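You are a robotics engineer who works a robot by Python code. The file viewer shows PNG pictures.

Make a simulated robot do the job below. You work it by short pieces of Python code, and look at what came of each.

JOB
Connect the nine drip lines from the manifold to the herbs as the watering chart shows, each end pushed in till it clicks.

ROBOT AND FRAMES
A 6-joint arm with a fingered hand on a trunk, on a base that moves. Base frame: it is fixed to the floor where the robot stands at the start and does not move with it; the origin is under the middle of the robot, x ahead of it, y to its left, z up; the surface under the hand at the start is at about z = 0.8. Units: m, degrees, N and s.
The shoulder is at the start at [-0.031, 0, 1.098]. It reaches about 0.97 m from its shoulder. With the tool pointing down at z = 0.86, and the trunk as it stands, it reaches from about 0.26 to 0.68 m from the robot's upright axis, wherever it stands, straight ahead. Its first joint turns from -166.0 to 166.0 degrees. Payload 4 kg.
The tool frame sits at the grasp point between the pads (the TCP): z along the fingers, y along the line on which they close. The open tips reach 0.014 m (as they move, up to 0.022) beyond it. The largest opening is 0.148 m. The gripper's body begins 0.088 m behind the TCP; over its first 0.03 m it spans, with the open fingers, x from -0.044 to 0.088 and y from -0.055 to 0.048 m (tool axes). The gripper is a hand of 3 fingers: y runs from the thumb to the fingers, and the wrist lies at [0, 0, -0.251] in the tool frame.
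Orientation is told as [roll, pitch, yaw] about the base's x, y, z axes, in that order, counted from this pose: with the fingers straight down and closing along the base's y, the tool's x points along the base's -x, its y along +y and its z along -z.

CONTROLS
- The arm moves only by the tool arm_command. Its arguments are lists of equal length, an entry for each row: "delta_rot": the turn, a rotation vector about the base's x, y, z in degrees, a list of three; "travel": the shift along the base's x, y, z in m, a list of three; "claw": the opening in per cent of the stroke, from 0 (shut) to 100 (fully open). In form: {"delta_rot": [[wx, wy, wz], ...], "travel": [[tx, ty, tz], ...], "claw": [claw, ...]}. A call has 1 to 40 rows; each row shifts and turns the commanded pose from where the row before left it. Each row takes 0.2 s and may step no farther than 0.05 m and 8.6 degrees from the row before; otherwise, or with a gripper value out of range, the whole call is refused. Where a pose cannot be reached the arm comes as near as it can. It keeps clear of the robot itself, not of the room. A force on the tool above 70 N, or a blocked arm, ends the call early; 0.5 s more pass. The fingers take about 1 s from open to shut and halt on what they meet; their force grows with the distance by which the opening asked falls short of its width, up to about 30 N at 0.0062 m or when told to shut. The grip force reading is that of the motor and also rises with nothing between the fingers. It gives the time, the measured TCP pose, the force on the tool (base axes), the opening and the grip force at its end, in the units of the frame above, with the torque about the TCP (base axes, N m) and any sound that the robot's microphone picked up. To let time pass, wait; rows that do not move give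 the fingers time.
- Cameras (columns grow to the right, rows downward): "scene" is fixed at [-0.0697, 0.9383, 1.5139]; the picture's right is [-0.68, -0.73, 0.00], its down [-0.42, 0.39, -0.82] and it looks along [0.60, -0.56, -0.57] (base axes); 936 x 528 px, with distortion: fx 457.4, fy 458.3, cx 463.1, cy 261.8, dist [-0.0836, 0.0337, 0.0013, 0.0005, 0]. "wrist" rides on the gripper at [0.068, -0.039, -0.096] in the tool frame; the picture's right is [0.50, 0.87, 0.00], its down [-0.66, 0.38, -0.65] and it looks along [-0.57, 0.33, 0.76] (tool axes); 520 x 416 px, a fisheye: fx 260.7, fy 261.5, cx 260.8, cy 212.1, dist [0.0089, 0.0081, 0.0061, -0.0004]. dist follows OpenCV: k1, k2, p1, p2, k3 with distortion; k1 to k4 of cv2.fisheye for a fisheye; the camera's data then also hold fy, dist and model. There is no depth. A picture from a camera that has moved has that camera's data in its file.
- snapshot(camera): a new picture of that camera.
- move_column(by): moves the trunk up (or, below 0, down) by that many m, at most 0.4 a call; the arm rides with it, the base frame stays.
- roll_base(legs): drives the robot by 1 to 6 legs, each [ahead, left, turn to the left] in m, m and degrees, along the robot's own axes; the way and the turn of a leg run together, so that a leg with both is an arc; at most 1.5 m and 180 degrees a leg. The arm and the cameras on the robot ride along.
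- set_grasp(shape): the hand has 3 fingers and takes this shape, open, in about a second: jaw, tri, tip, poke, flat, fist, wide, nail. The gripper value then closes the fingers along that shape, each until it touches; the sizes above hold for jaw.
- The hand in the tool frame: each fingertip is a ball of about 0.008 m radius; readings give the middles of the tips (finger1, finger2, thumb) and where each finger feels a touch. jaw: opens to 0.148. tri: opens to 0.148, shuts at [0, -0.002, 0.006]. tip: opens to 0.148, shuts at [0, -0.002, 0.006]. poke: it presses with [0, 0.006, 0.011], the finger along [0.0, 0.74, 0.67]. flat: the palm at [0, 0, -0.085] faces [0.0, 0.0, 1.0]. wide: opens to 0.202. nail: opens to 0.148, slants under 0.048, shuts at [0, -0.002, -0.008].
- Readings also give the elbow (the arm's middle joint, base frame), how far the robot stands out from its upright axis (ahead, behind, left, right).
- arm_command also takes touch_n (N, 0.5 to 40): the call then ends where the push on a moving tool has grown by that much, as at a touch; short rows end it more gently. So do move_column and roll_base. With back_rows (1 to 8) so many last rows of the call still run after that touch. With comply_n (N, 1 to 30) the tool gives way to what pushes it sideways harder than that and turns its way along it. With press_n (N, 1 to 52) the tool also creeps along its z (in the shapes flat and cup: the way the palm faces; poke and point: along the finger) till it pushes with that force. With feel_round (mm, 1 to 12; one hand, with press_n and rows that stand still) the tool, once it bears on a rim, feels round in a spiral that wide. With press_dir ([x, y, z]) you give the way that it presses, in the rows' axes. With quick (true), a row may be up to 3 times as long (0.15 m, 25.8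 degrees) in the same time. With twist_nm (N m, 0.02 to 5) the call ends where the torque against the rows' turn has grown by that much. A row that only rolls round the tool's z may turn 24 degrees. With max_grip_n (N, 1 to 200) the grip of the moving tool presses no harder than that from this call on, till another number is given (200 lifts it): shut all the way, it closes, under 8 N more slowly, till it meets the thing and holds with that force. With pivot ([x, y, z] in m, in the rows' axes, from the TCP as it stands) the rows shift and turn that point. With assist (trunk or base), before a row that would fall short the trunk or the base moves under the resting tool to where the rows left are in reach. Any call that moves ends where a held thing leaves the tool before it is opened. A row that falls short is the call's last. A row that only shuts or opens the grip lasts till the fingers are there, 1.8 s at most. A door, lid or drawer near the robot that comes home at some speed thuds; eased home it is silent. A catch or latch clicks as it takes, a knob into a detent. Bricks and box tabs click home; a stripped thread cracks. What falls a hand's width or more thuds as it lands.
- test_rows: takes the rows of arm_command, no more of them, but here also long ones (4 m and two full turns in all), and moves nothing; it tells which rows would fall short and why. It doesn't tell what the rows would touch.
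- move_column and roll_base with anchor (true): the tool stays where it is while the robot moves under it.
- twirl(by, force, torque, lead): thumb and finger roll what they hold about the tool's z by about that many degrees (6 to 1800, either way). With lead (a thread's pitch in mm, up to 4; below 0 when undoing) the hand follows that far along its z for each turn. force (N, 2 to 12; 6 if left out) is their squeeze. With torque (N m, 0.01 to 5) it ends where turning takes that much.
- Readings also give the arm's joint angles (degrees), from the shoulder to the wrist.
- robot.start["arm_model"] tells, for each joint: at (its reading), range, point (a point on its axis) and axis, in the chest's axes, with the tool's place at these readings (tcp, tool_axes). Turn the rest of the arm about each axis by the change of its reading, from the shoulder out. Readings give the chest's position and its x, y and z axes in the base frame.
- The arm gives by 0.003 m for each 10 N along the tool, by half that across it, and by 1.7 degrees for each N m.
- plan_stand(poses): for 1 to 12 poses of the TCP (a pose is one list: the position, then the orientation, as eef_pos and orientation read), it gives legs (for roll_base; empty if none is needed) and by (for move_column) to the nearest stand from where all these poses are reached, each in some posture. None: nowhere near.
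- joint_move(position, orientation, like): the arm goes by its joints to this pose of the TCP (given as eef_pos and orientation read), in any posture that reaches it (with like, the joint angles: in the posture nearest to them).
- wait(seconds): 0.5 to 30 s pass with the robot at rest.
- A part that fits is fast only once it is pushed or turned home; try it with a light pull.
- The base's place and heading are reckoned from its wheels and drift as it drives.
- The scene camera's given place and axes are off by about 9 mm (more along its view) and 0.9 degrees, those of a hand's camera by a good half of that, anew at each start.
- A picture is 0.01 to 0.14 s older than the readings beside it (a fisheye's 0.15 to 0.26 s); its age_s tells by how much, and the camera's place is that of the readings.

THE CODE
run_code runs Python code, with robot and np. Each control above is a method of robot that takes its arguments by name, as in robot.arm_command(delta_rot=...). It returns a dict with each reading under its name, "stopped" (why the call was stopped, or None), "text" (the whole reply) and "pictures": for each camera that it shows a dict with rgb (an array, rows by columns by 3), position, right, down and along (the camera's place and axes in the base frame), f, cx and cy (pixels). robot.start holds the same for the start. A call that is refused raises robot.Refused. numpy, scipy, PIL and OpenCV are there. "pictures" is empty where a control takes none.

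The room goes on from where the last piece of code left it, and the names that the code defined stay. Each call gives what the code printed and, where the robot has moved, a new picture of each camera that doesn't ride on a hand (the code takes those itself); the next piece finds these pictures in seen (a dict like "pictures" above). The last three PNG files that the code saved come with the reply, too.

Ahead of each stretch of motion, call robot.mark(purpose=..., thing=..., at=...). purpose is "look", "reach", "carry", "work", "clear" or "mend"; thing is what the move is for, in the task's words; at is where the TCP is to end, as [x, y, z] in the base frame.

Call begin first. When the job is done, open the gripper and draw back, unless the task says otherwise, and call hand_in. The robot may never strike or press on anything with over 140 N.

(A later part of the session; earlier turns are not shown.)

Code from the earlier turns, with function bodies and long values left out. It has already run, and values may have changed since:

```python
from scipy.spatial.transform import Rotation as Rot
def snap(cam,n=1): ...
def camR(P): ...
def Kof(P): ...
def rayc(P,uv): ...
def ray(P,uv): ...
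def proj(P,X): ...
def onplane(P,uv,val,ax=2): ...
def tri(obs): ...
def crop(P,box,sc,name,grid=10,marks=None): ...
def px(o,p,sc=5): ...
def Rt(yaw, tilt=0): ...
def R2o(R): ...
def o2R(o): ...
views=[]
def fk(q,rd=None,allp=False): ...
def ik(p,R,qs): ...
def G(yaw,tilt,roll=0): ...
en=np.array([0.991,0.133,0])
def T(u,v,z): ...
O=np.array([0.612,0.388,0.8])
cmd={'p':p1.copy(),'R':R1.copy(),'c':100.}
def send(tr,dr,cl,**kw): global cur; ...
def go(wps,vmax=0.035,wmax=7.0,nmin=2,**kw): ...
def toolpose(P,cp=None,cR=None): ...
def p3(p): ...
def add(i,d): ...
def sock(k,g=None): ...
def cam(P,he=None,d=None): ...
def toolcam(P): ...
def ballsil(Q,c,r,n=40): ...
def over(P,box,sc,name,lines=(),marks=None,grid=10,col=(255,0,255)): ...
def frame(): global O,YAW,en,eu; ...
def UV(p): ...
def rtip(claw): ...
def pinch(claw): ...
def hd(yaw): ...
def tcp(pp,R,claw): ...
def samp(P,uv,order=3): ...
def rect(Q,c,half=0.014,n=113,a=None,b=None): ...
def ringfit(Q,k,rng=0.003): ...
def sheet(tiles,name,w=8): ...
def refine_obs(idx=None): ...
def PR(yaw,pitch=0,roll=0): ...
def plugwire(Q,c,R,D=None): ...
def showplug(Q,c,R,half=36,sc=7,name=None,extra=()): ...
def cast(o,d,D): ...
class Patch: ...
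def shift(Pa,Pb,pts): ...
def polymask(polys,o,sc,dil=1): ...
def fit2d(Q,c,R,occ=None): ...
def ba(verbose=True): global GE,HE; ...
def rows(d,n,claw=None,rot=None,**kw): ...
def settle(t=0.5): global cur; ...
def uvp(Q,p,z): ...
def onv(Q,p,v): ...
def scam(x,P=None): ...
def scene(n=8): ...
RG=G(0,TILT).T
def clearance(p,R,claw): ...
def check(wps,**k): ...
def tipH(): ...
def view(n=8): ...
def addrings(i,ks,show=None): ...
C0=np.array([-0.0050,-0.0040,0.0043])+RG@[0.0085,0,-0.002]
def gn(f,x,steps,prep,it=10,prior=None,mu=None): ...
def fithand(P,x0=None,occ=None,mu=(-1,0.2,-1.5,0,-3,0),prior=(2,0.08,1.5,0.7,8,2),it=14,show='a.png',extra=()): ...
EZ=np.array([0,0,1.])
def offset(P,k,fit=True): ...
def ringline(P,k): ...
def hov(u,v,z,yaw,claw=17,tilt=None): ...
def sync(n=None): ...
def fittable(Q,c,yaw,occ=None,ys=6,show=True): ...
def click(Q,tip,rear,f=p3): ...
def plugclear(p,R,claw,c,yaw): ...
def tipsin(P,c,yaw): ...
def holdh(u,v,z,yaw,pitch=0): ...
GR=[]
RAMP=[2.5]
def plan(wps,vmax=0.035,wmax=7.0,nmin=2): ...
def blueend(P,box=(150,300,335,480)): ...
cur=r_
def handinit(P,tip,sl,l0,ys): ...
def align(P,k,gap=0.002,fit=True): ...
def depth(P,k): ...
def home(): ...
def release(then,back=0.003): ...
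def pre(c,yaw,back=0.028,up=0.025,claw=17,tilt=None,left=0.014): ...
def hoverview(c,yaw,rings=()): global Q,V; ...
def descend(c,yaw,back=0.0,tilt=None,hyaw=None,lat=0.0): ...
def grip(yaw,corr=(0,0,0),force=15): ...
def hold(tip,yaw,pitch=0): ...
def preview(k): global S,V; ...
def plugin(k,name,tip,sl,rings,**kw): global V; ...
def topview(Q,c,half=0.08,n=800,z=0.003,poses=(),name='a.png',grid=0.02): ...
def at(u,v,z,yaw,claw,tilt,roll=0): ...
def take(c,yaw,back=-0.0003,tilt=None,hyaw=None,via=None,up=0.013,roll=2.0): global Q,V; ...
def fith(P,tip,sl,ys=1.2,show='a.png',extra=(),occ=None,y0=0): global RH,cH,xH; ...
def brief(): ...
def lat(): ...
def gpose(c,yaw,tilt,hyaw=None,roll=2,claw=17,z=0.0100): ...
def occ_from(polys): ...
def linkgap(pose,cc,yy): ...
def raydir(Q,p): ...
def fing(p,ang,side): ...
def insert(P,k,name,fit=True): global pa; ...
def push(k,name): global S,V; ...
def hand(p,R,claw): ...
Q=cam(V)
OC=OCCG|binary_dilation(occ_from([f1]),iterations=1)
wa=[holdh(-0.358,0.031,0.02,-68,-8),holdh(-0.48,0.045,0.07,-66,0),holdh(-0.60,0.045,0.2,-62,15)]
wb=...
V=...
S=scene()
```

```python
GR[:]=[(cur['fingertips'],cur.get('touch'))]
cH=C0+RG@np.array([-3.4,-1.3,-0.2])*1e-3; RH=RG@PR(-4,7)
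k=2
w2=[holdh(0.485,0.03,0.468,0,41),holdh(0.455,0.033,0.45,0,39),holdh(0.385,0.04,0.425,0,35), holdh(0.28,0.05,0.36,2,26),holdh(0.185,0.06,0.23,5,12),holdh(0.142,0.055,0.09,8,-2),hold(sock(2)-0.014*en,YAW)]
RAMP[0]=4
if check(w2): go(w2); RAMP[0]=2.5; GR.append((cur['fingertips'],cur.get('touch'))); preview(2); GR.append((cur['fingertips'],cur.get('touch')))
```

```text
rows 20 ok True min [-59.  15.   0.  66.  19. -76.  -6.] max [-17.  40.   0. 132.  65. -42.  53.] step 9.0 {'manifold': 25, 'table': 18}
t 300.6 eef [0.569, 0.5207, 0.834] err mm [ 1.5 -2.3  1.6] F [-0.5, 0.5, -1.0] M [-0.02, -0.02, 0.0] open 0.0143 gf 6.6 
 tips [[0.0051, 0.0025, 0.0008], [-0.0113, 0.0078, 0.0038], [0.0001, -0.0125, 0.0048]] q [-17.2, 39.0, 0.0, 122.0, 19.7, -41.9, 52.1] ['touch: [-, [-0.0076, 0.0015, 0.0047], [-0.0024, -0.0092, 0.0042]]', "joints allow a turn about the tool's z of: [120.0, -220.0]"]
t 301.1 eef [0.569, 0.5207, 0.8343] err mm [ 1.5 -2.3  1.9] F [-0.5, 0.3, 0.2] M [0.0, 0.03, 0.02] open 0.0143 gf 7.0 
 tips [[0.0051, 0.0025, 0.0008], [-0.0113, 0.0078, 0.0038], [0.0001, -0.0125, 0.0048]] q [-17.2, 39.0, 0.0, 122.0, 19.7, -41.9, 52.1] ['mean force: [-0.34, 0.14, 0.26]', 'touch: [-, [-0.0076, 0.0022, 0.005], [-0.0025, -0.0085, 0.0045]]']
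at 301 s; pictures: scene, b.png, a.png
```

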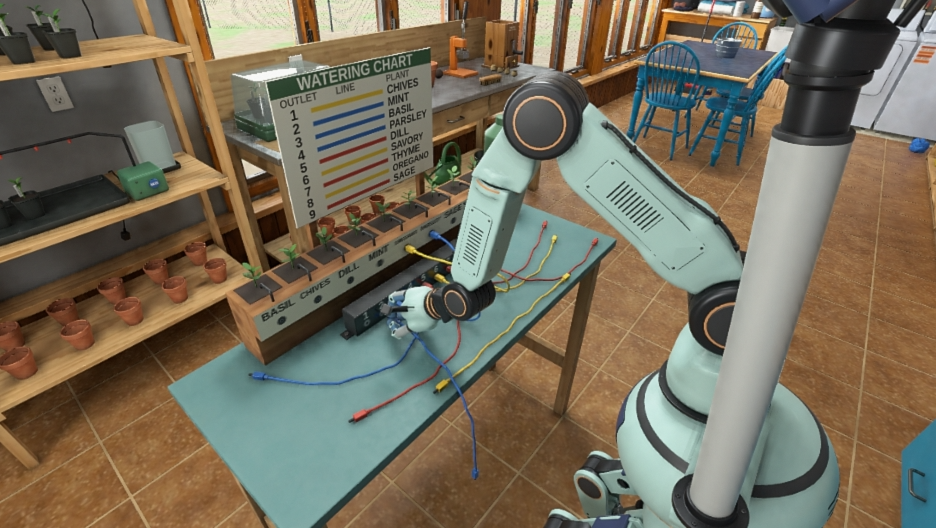

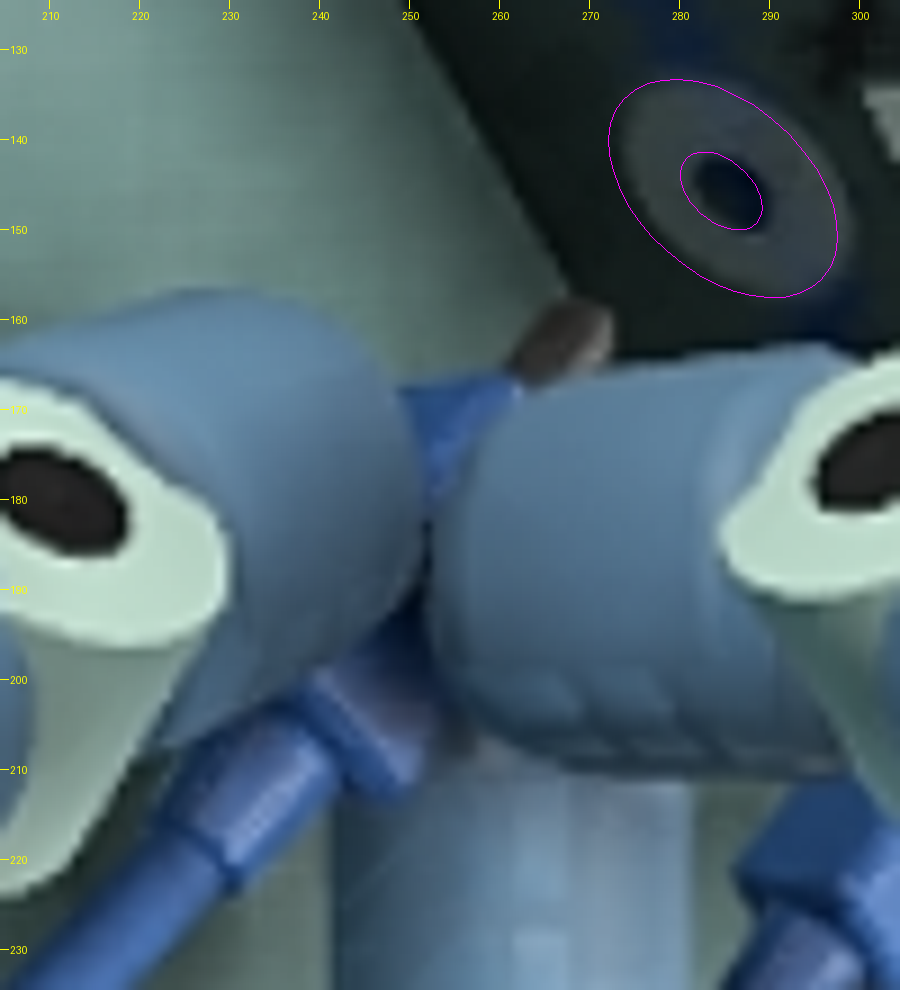

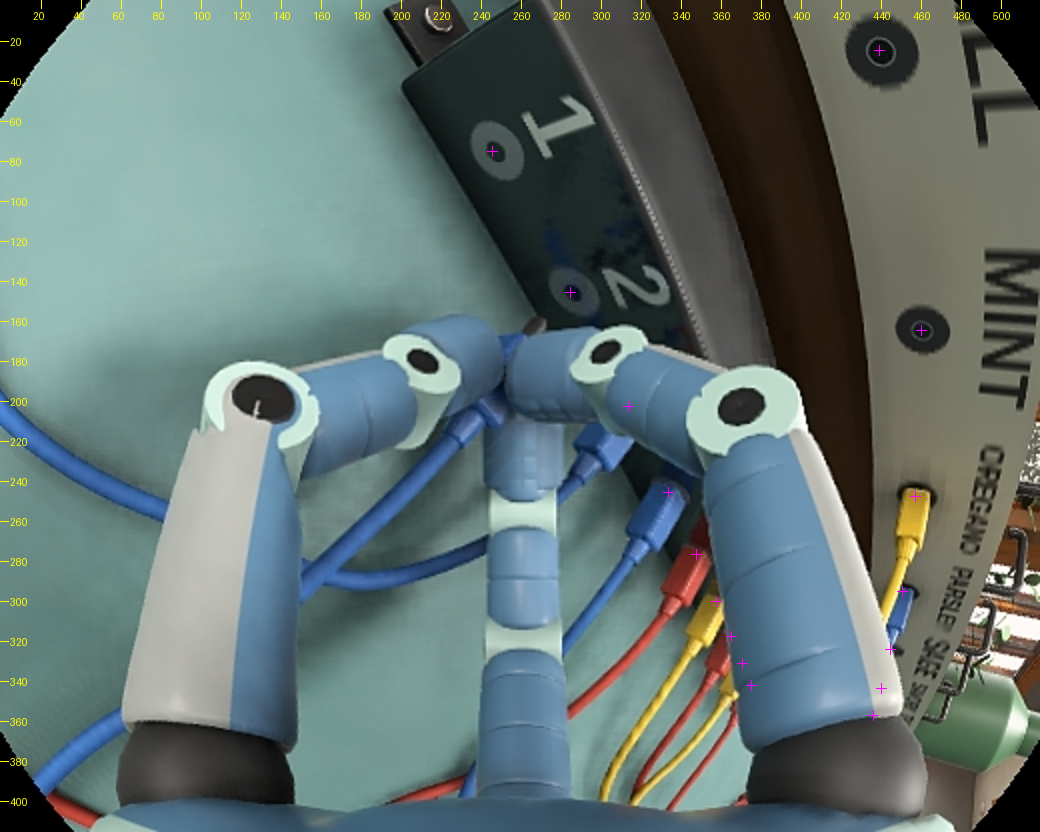

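```python
fith(V,(268.5,161.5),(226.5,219.5),ys=4,occ=OC)
addrings(len(views)-1,[1,2,'DILL','MINT']); ba(False); sync()
wa=[holdh(0.145,0.06,0.06,2,0),holdh(0.23,0.14,0.25,-28,18),holdh(0.35,0.16,0.44,-35,36),holdh(0.43,0.09,0.52,-35,42),holdh(0.47,0.005,0.50,-35,42)]
wb=[holdh(0.463,0.005,0.47,-36,41),holdh(0.435,0.008,0.455,-38,40),holdh(0.36,0.018,0.43,-42,36),holdh(0.265,0.04,0.365,-44,28),holdh(0.19,0.06,0.25,-40,16)]
wc=[holdh(0.155,0.07,0.14,-25,5),holdh(0.138,0.055,0.06,-2,-4),hold(sock(2)-0.014*en,YAW)]
RAMP[0]=5
check(wa); check(wa+wb); check(wa+wb+wc)
S=scene(); crop(S,(300,280,560,500),4,'b.png',20)
```

```text
lat -0.94 init [-2.5 -0.9 -1.9 -1.9  1.   0. ] inhand [-2.62 -0.94 -1.7  -1.58  1.76  0.17] rms 0.37 tip [20.16 -1.74 -1.  ] px [[269.3 160.9]]
1 [-0.47  1.17]; 2 [-0.1   1.17]; DILL [-0.57  0.53]; MINT [-0.21  0.51]; 
IK fail [0.4874 0.8282 1.3209]
IK fail [0.5117 0.8444 1.3175]
IK fail [0.5324 0.8558 1.3114]
IK fail [0.5471 0.8631 1.3052]
IK fail [0.5546 0.8666 1.3013]
rows 23 ok False min [ -65.   29.    0.   12.   20. -111.  -40.] max [-17.  68.   0. 128.  95. -42.  52.] step 26.0 {'manifold': 25, 'table': 19}
IK fail [0.506  0.8398 1.3185]
IK fail [0.5421 0.8603 1.3104]
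IK fail [0.555  0.8659 1.2951]
IK fail [0.5558 0.8508 1.2644]
IK fail [0.5559 0.8164 1.2511]
IK fail [0.5555 0.7823 1.2414]
rows 36 ok False min [ -65.   29.    0.  -71.   20. -111.  -69.] max [-17. 114.   0. 128.  96. -42.  52.] step 21.0 {'manifold': 25, 'table': 19}
IK fail [0.5086 0.8414 1.3181]
IK fail [0.5455 0.8621 1.3091]
IK fail [0.5552 0.8646 1.2877]
IK fail [0.5559 0.842  1.2606]
IK fail [0.5558 0.8061 1.248 ]
IK fail [0.5553 0.7702 1.2376]
rows 42 ok False min [ -65.   29.    0. -100.   20. -111. -105.] max [-17. 146.   0. 128. 162. -42.  52.] step 29.0 {'manifold': 25, 'table': 18}
at 302 s; pictures: a.png, b.png
```

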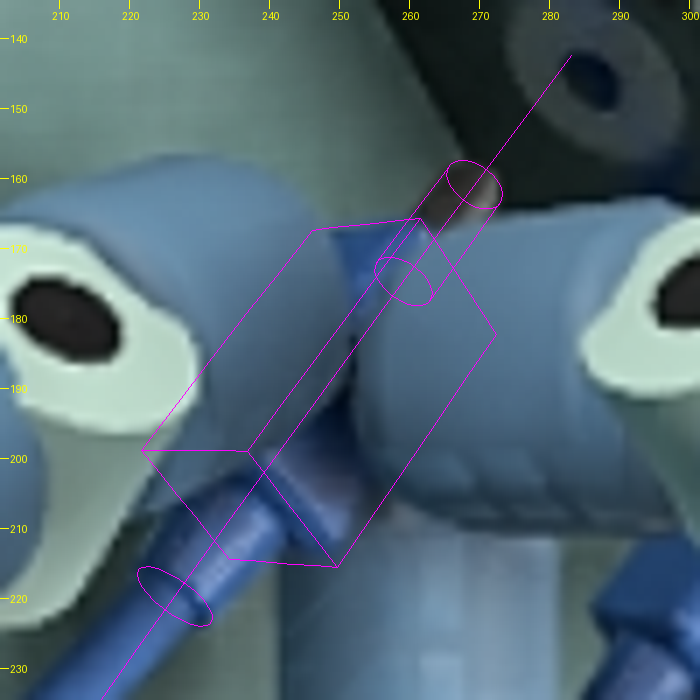

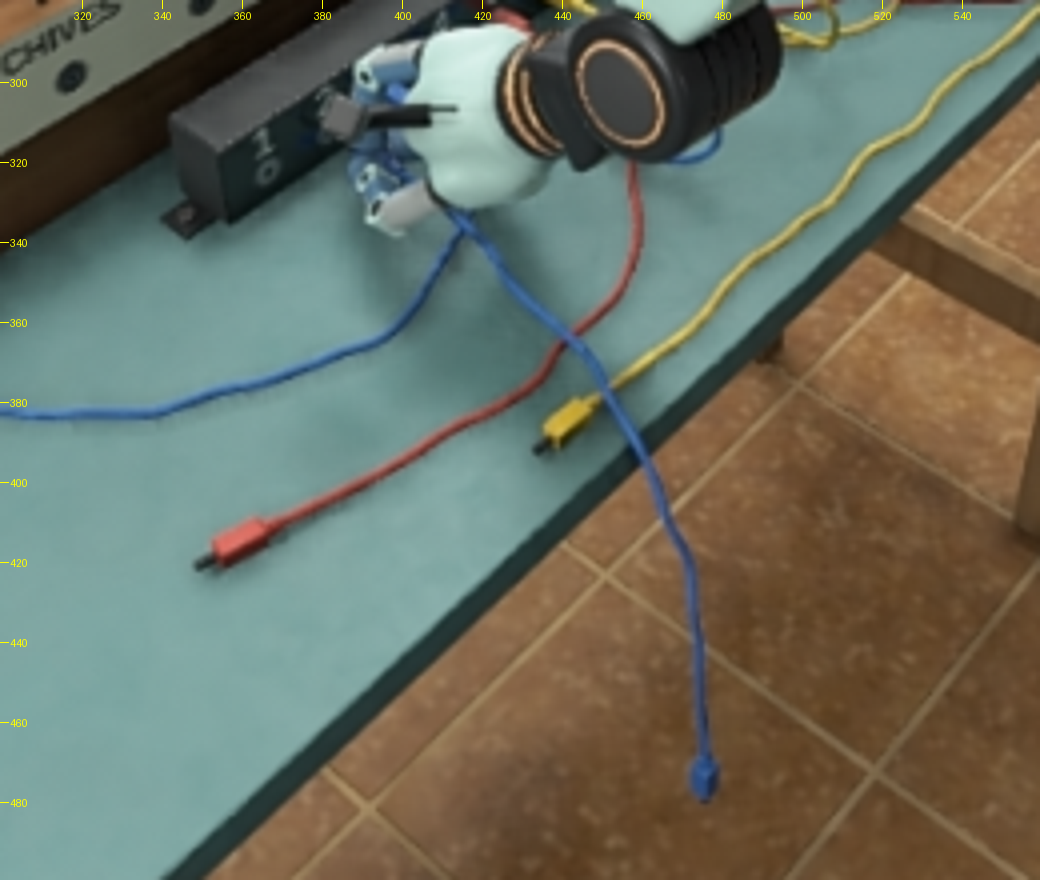

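```python
wa=[holdh(0.145,0.06,0.06,2,0),holdh(0.225,0.13,0.25,-22,18),holdh(0.345,0.15,0.44,-16,36),holdh(0.43,0.075,0.515,-5,42),holdh(0.468,-0.015,0.497,0,42)]
wb=[holdh(0.462,-0.015,0.47,-2,42),holdh(0.435,-0.01,0.458,-8,42),holdh(0.36,0.0,0.435,-22,40),holdh(0.265,0.025,0.375,-36,32),holdh(0.19,0.05,0.26,-40,20)]
wc=[holdh(0.155,0.065,0.14,-25,7),holdh(0.138,0.055,0.06,-2,-1),hold(sock(2)-0.014*en,YAW)]
RAMP[0]=6
if check(wa) and check(wa+wb) and check(wa+wb+wc):
    robot.mark(purpose='mend',thing='blue drip line for outlet 2',at=wc[-1][0].tolist())
    go(wa); V=view(2); crop(V,(200,130,300,230),8,'b.png',10)
```

```text
rows 24 ok True min [-65.  23.   0.  65.  20. -96.  -5.] max [-17.  40.   0. 129.  87. -42.  52.] step 11.0 {'manifold': 25, 'table': 19}
rows 36 ok True min [-65.  23.   0.  64.  20. -96.  -6.] max [-17.  42.   0. 129.  95. -42.  52.] step 10.0 {'manifold': 25, 'table': 19}
rows 44 ok True min [-65.  23.   0.  65.  20. -96.  -6.] max [-17.  42.   0. 129.  95. -42.  54.] step 12.0 {'manifold': 25, 'table': 18}
t 307.1 eef [0.5727, 0.8593, 1.2973] err mm [-0.2  0.1 -1. ] F [-0.1, -0.3, -0.5] M [0.0, -0.05, -0.01] open 0.0148 gf 10.6 
 tips [[0.0021, 0.0012, -0.0002], [-0.0113, 0.0078, 0.0038], [0.0001, -0.0126, 0.0034]] q [-54.4, 39.8, 0.0, 64.5, 63.7, -69.8, -5.0] ['touch: [[-0.003, 0.0023, 0.0051], [-0.0072, 0.0025, 0.0042], [-0.0023, -0.0082, 0.0041]]', "joints allow a turn about the tool's z of: [170.0, -160.0]"]
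at 307 s; pictures: scene, b.png
```

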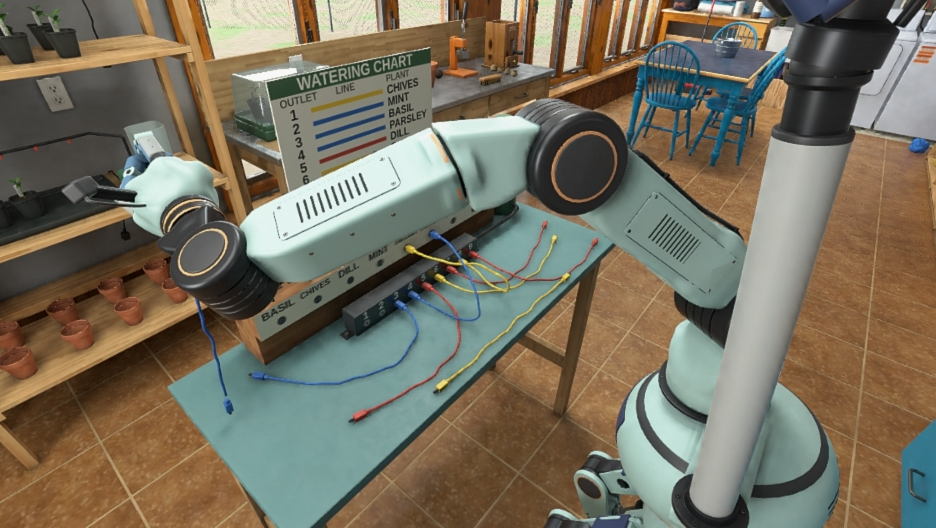

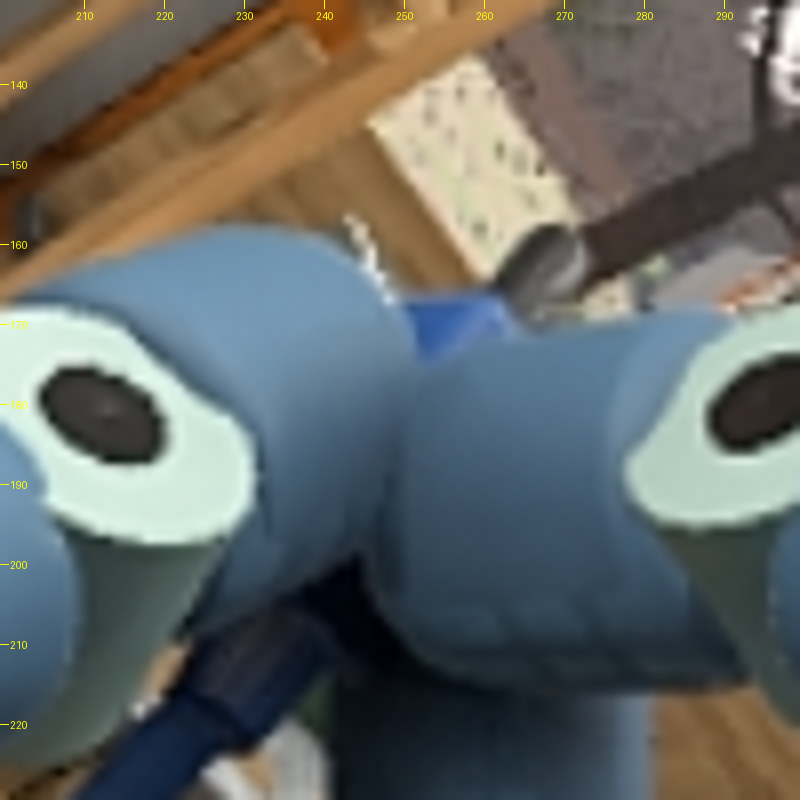

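```python
S0=scene(); crop(S0,(150,300,480,528),3,'a.png',20)
RAMP[0]=3
go(wb[:4],vmax=0.022,wmax=5); S=scene(); crop(S,(150,300,480,528),3,'b.png',20)
```

```text
t 314.0 eef [0.5572, 0.6604, 1.177] err mm [-0.9 -0.2 -1.5] F [-0.6, 0.4, 1.3] M [0.01, 0.02, 0.02] open 0.0149 gf 6.8 
 tips [[0.0039, 0.0032, 0.0006], [-0.0108, 0.0077, 0.004], [0.0001, -0.0126, 0.0034]] q [-48.7, 38.9, 0.0, 78.4, 85.8, -95.2, 3.1] ['touch: [-, [-0.0078, 0.0031, 0.0041], [-0.0019, -0.0084, 0.0045]]', "joints allow a turn about the tool's z of: [160.0, -170.0]"]
at 314 s; pictures: scene, a.png, b.png
```

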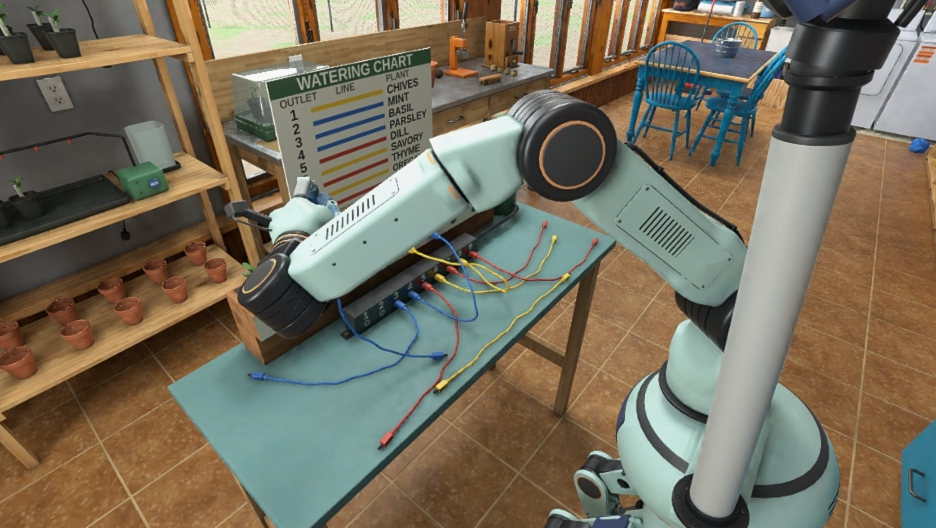

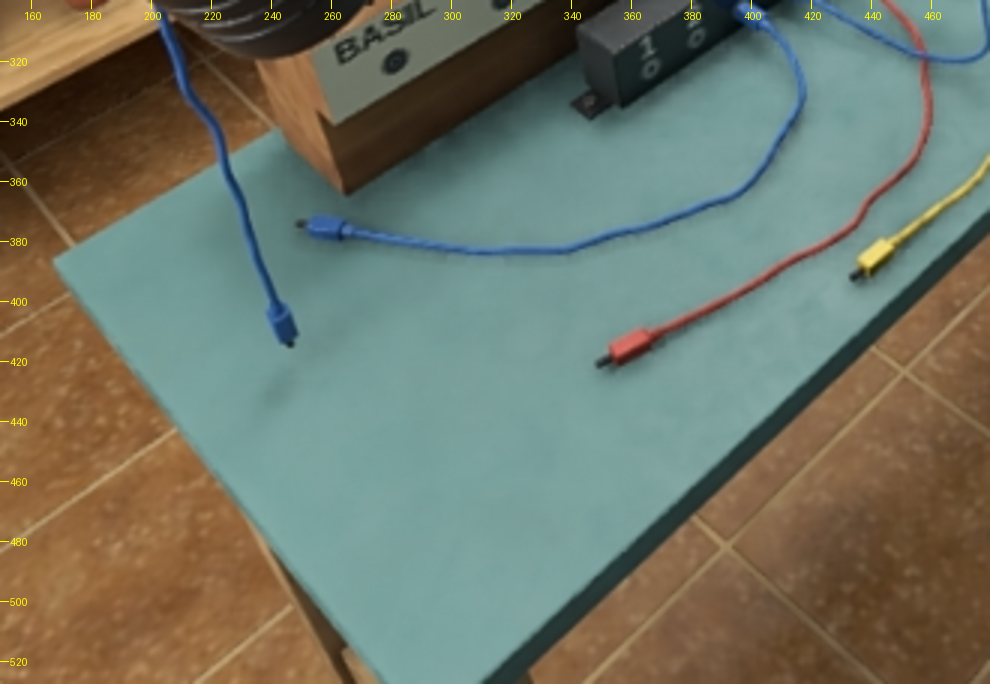

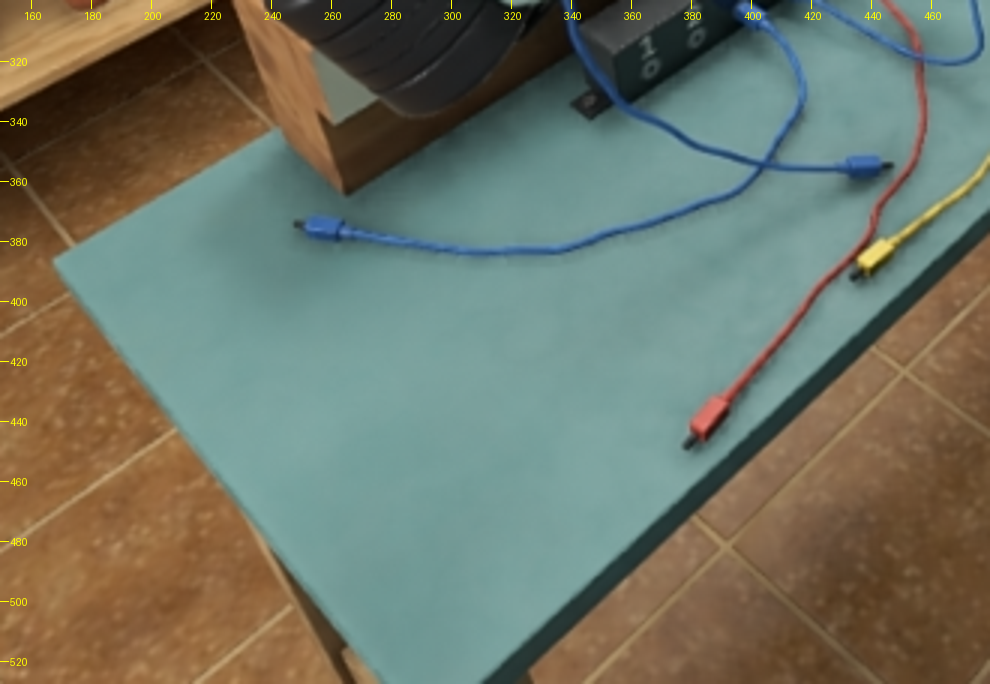

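```python
S=scene(); topview(S,T(0.28,0.08,0),0.3,1000,0.003,[],name='a.png',grid=0.05)
V=view(2); crop(V,(200,130,300,230),8,'b.png',10)
```

```text
at 315 s; pictures: a.png, b.png
```

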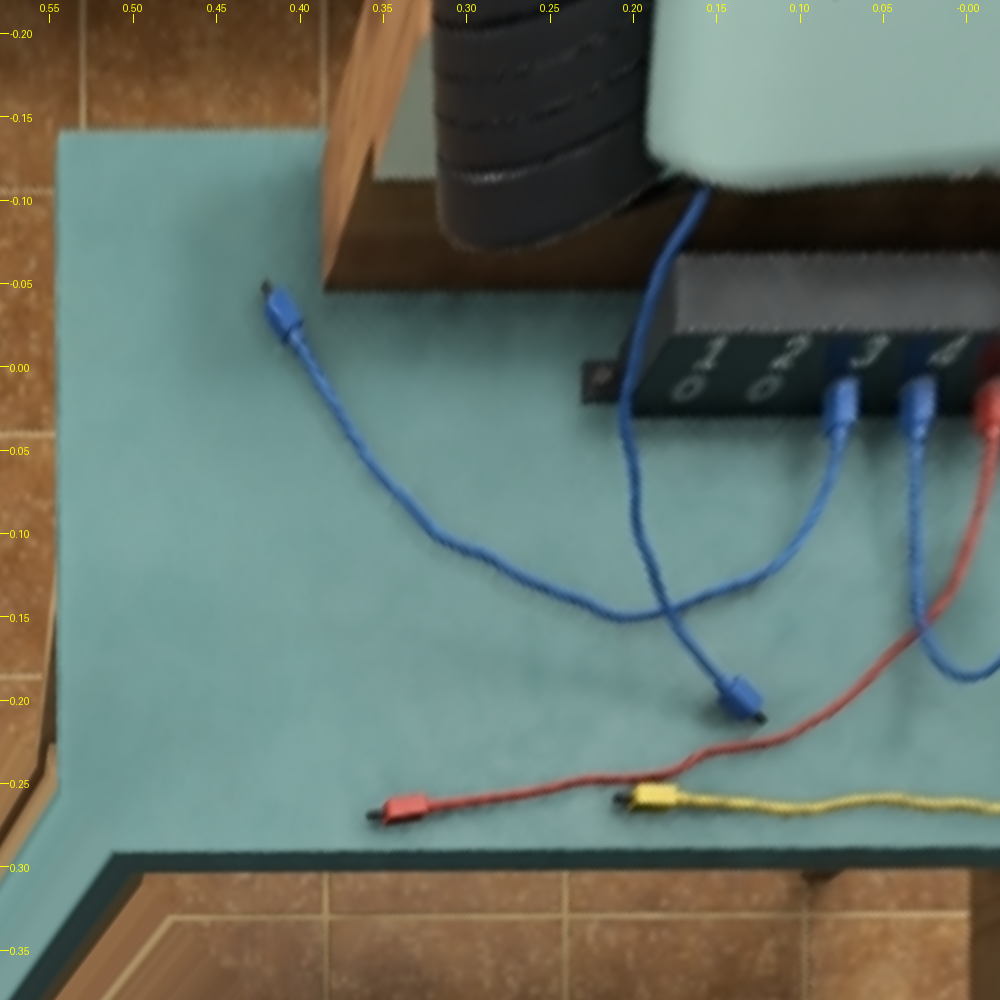

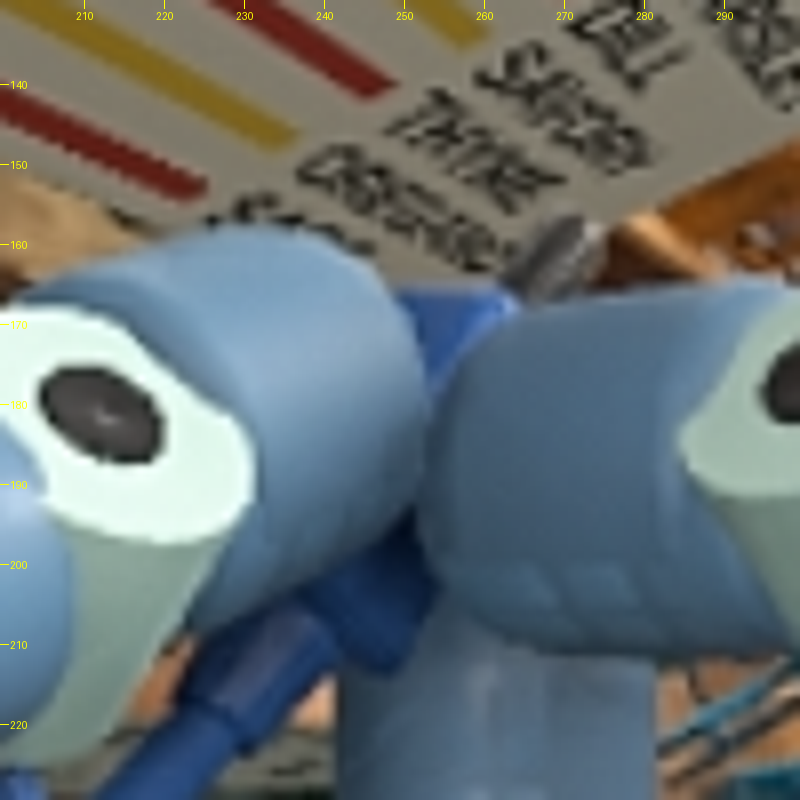

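```python
print(proj(S,[T(0.49,0.07,0)]).round(0),O,YAW,UV(T(0.28,0.08,0)),sock(2),sock('MINT'),UV(sock('MINT')))
```

```text
[[247. 432.]] [0.6233 0.3934 0.8   ] 6.416189299524382 [0.28 0.08 0.  ] [0.6082 0.5274 0.822 ] [0.6654 0.4834 0.9081] [ 0.0847 -0.0519  0.1081]
at 315 s; pictures: none, as the robot has not moved
```

```python
S0=snap('scene',1); S=scene(); print(proj(S,[T(0.49,0.07,0)]).round(0))
topview(S,T(0.28,0.08,0),0.3,1000,0.003,[],name='a.png',grid=0.05)
```

```text
[[259. 439.]]
at 315 s; pictures: a.png
```

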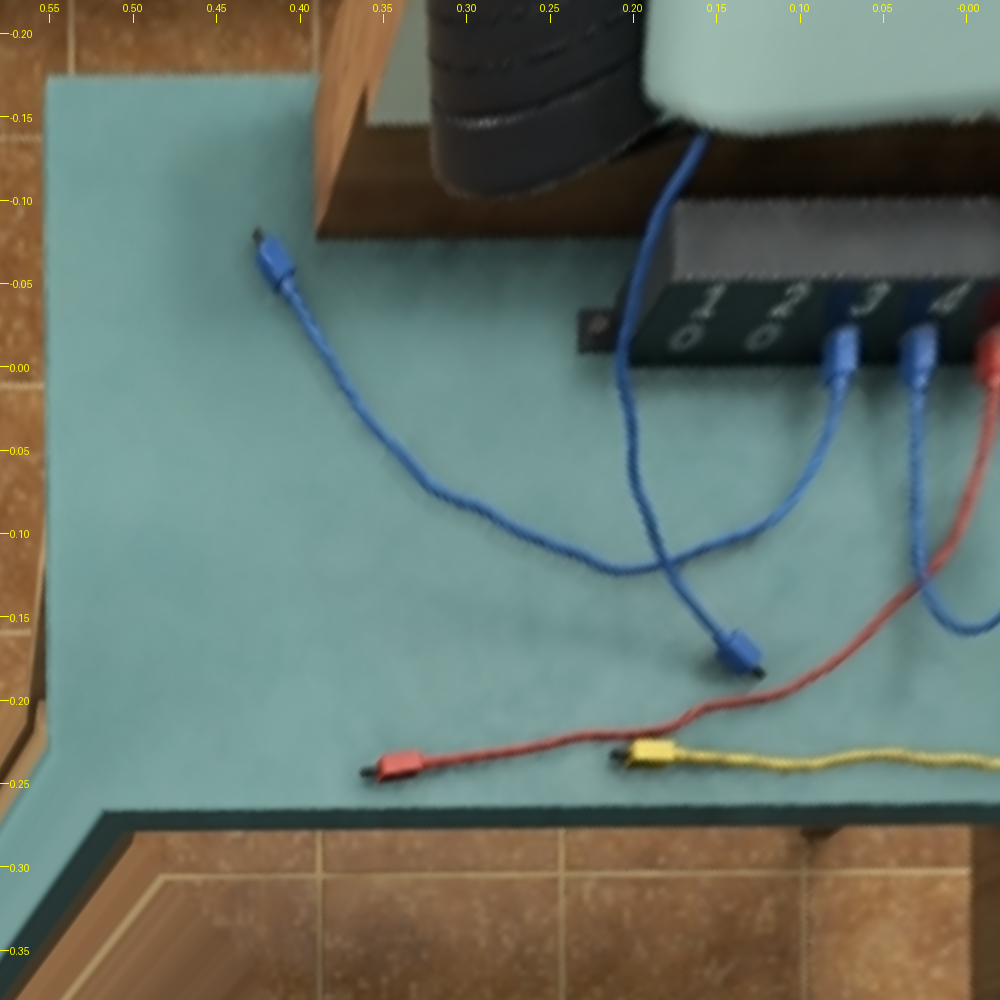

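```python
fith(V,(270.5,160),(226.5,219.5),ys=4,occ=OC,show=None); sync()
yA=55; tipA=T(0.505,-0.035,0.0062)+0.0225*hd(yA)
w=[holdh(0.35,0.005,0.335,-2,27),holdh(0.455,-0.022,0.22,32,12),holdh(0.508,-0.038,0.07,53,-4),hold(tipA+EZ*0.012,yA,-4),hold(tipA,yA,-4)]
RAMP[0]=4
if check(w):
    robot.mark(purpose='mend',thing='blue drip line for outlet 2',at=w[-1][0].tolist())
    go(w); V=view(2); crop(V,(200,130,300,230),8,'b.png',10); S=scene(); topview(S,T(0.28,0.08,0),0.3,1000,0.003,[],name='a.png',grid=0.05)
```

```text
lat -1.15 init [-2.3 -1.2 -1.7 -0.4  4.3  0. ] inhand [-2.28 -1.15 -1.53 -0.6   4.4  -0.14] rms 0.65 tip [20.46 -1.46  0.22] px [[271.1 159.7]]
rows 18 ok True min [-50.  31.   0.  64. -81. -95.   3.] max [-33.  62.   0.  98.  86.  -8. 128.] step 41.0 {'table': 6}
t 318.6 eef [0.5999, 0.8939, 0.8202] err mm [ 1.3 -1.2  0.4] F [0.2, 0.2, 0.3] M [0.01, 0.0, -0.01] open 0.0147 gf 6.9 
 tips [[0.0039, 0.0032, 0.0006], [-0.0098, 0.0064, 0.0038], [0.0001, -0.0126, 0.0034]] q [-33.0, 61.9, 0.0, 64.7, -74.9, -8.6, 121.6] ['touch: [-, [-0.0078, 0.0016, 0.0038], [-0.0015, -0.0091, 0.0032]]', "joints allow a turn about the tool's z of: [50.0, -300.0]"]
at 319 s; pictures: scene, b.png, a.png
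```

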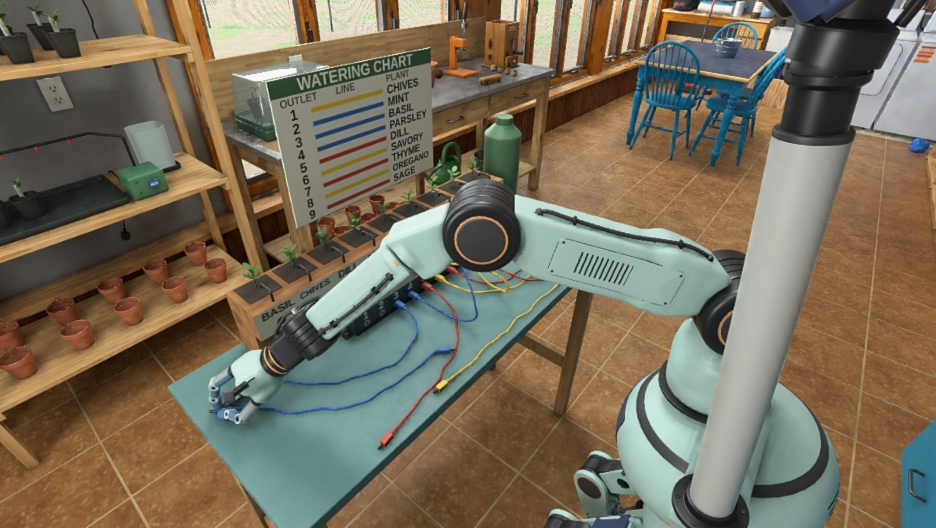

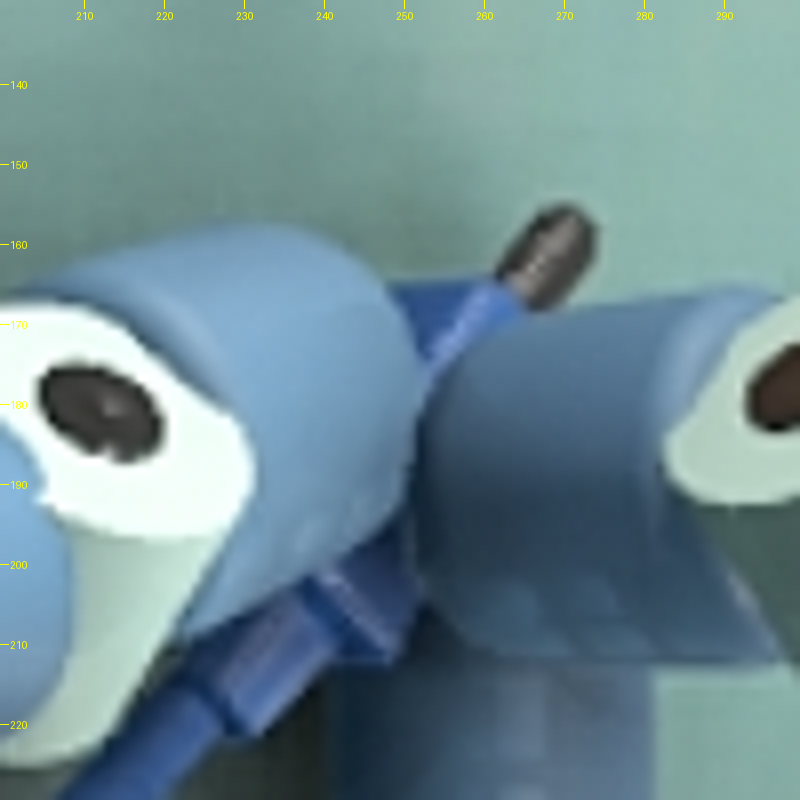

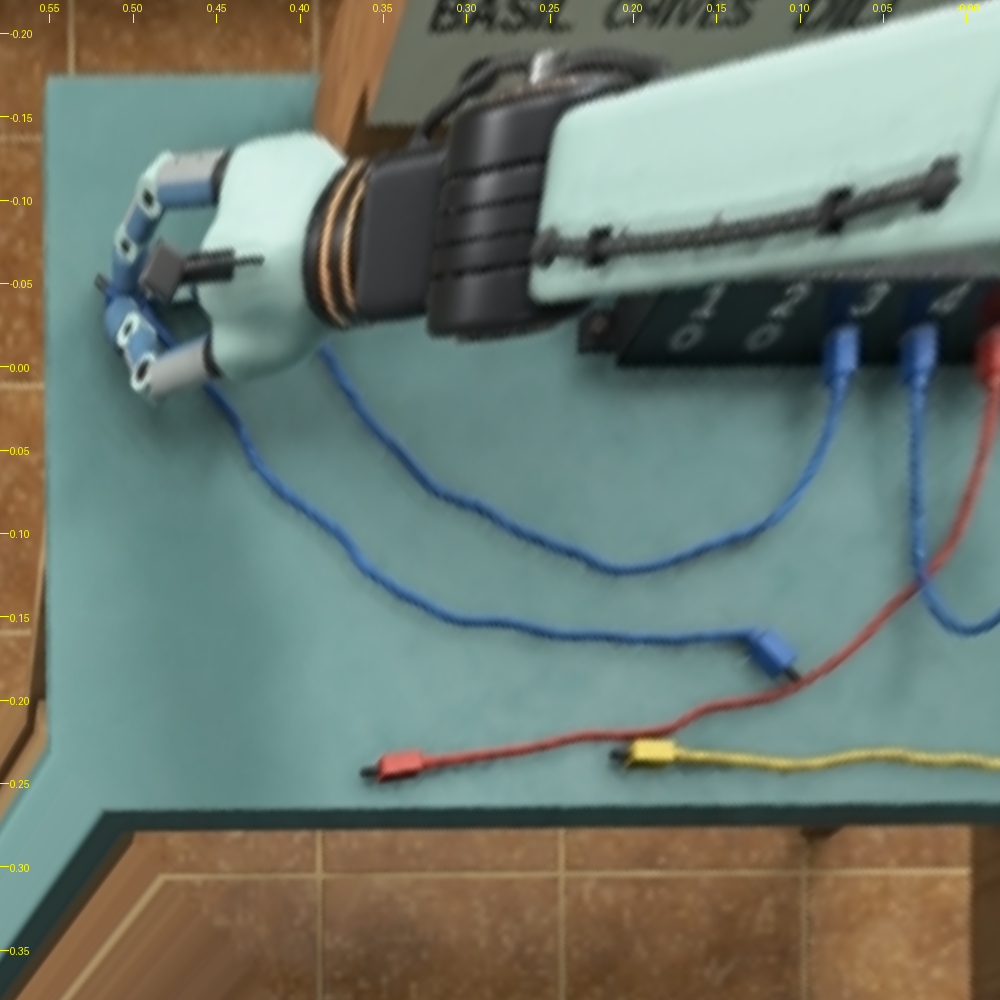

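```python
sync()
c=T(0.119,0.174,0.0057); yaw=-132
p0=cmd['p'].copy(); R0=cmd['R'].copy()
for dy in (0,10):
    pp=pre(c,yaw+dy,tilt=48)
    w=[(p0+EZ*0.03,R0,17),hov(0.44,0.02,0.1,25,tilt=48),hov(0.3,0.09,0.11,-35,tilt=48),hov(0.19,0.135,0.075,-95,tilt=48),pp]
    check(w); check(w+[gpose(c,yaw,48,yaw+dy)])
```

```text
rows 29 ok False min [ -47.   42.    0.   54. -123.   -9.  120.] max [-22.  63.   0.  90. -16. 101. 227.] step 60.0 {'planter': 27, 'plants': 8, 'table': 7}
rows 30 ok False min [ -47.   42.    0.   55. -123.   -9.  120.] max [-22.  63.   0.  90. -17. 101. 231.] step 60.0 {'planter': 27, 'plants': 14, 'table': 5}
rows 28 ok False min [ -47.   42.    0.   59. -124.   -9.  121.] max [-25.  62.   0.  90. -21.  97. 222.] step 60.0 {'table': 7}
rows 29 ok False min [ -47.   42.    0.   60. -123.   -9.  121.] max [-25.  62.   0.  90. -22.  97. 227.] step 60.0 {'table': 5}
at 319 s; pictures: none, as the robot has not moved
```

```python
for dy in (0,10):
    pp=pre(c,yaw+dy,tilt=48)
    w=[(p0+EZ*0.025-hd(55)*0.01,R0,17),hov(0.44,0.03,0.085,48,tilt=56),hov(0.34,0.085,0.11,5,tilt=54),hov(0.24,0.115,0.10,-55,tilt=50),hov(0.165,0.135,0.065,-105,tilt=48),pp]
    check(w); check(w+[gpose(c,yaw,48,yaw+dy)])
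```

```text
rows 31 ok False min [ -48.   36.    0.   54.  -76. -101.   17.] max [-22.  63.   0. 108. 164.  -9. 123.] step 35.0 {'planter': 27, 'plants': 8, 'table': 7}
rows 32 ok False min [ -48.   36.    0.   55.  -76. -101.   17.] max [-22.  63.   0. 108. 163.  -9. 123.] step 35.0 {'planter': 27, 'plants': 14, 'table': 5}
rows 29 ok True min [-48.  36.   0.  59. -76. -97.  17.] max [-25.  62.   0. 108. 159.  -9. 123.] step 35.0 {'table': 7}
rows 30 ok True min [-48.  36.   0.  60. -76. -97.  17.] max [-25.  62.   0. 108. 158.  -9. 123.] step 35.0 {'table': 5}
at 319 s; pictures: none, as the robot has not moved
```

```python
def qtraj(wps,**k):
    tr,dr,cl,PP,RR=plan(wps,**k); q=np.array(cur['joint angles']); out=[]
    for p,R in zip(PP,RR.as_matrix()):
        q,e=ik(p,R,q); out.append(q.round(0))
    return np.array(out)
pp=pre(c,yaw+12,tilt=48)
w=[(p0+EZ*0.022-hd(55)*0.008,Rot.from_rotvec(np.radians(-5)*hd(145)).as_matrix()@R0,17),hov(0.455,0.015,0.075,52,tilt=66),hov(0.36,0.075,0.11,15,tilt=64),hov(0.25,0.115,0.10,-50,tilt=54),hov(0.165,0.135,0.065,-103,tilt=48),pp]
check(w); print(qtraj(w)[:,[0,1,3,4,5,6]].astype(int).tolist())
```

```text
rows 29 ok True min [-49.  39.   0.  60. -76. -96.  20.] max [-25.  62.   0. 112. 157.  -9. 123.] step 19.0 {'table': 7}
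[[-33, 62, 64, -76, -9, 123], [-33, 61, 67, -60, -10, 107], [-32, 58, 72, -41, -15, 88], [-32, 54, 82, -25, -23, 72], [-32, 50, 93, -16, -35, 64], [-34, 46, 100, -2, -39, 56], [-37, 43, 105, 12, -42, 49], [-40, 41, 109, 24, -45, 44], [-42, 40, 111, 36, -48, 40], [-44, 39, 112, 47, -51, 36], [-46, 39, 111, 58, -53, 34], [-48, 40, 109, 68, -55, 31], [-49, 40, 107, 77, -57, 29], [-49, 41, 104, 85, -60, 27], [-49, 42, 101, 93, -62, 25], [-49, 43, 97, 101, -66, 23], [-48, 44, 93, 107, -69, 21], [-47, 46, 89, 114, -72, 21], [-46, 47, 85, 119, -76, 20], [-45, 48, 82, 124, -79, 21], [-43, 50, 79, 128, -82, 23], [-41, 51, 76, 132, -85, 24], [-39, 52, 73, 136, -87, 26], [-37, 54, 70, 140, -90, 28], [-34, 55, 67, 144, -92, 31], [-32, 56, 65, 148, -93, 33], [-29, 58, 63, 152, -95, 36], [-27, 59, 62, 155, -96, 39], [-26, 60, 61, 157, -96, 41], [-25, 61, 60, 157, -96, 41]]
at 319 s; pictures: none, as the robot has not moved
```

```python
robot.mark(purpose='reach',thing='other end of the blue drip line for outlet 2',at=pp[0].tolist())
tr0=[EZ*0.0008,EZ*0.002,EZ*0.004]; cl0=[12,17,17]
cmd['p']=p0+np.sum(tr0,0); cmd['c']=17; RAMP[0]=3; tr,dr,cl,_,_=plan(w); cmd['p']=p0; cmd['c']=0
send(np.r_[tr0,tr],np.r_[np.zeros((3,3)),dr],np.r_[cl0,cl]); brief(); GR.clear()
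c,yaw=hoverview(c,yaw)
topview(Q,c,0.06,840,0.0025,[gpose(c,yaw,48,yaw+6)],name='c.png',grid=0.01)
```

```text
t 325.8 eef [0.4668, 0.514, 0.8448] err mm [ 1.4  0.8 -0.4] F [-1.4, -0.4, 0.0] M [0.02, 0.02, 0.0] open 0.026 gf 0.1 
 tips [[0.0181, 0.0098, 0.0057], [-0.018, 0.0098, 0.005], [0.0004, -0.0198, 0.006]] q [-25.4, 61.0, 0.0, 59.3, 157.5, -97.0, 41.2] ["joints allow a turn about the tool's z of: [130.0, -210.0]"]
t 326.3 eef [0.4667, 0.5139, 0.8446] err mm [ 1.3  0.7 -0.6] F [0.0, 0.4, -0.1] M [-0.01, -0.02, 0.01] open 0.026 gf 0.0 
 tips [[0.0181, 0.0098, 0.0057], [-0.018, 0.0098, 0.005], [0.0004, -0.0198, 0.006]] q [-25.4, 61.0, 0.0, 59.4, 157.5, -96.9, 41.2] ['mean force: [0.29, 0.13, -0.8]']
plug uv [0.1189 0.1725 0.0057] yaw -127.6 dx [1.48 0.11 4.37] rms 0.42
at 326 s; pictures: scene, a.png, b.png, c.png
```

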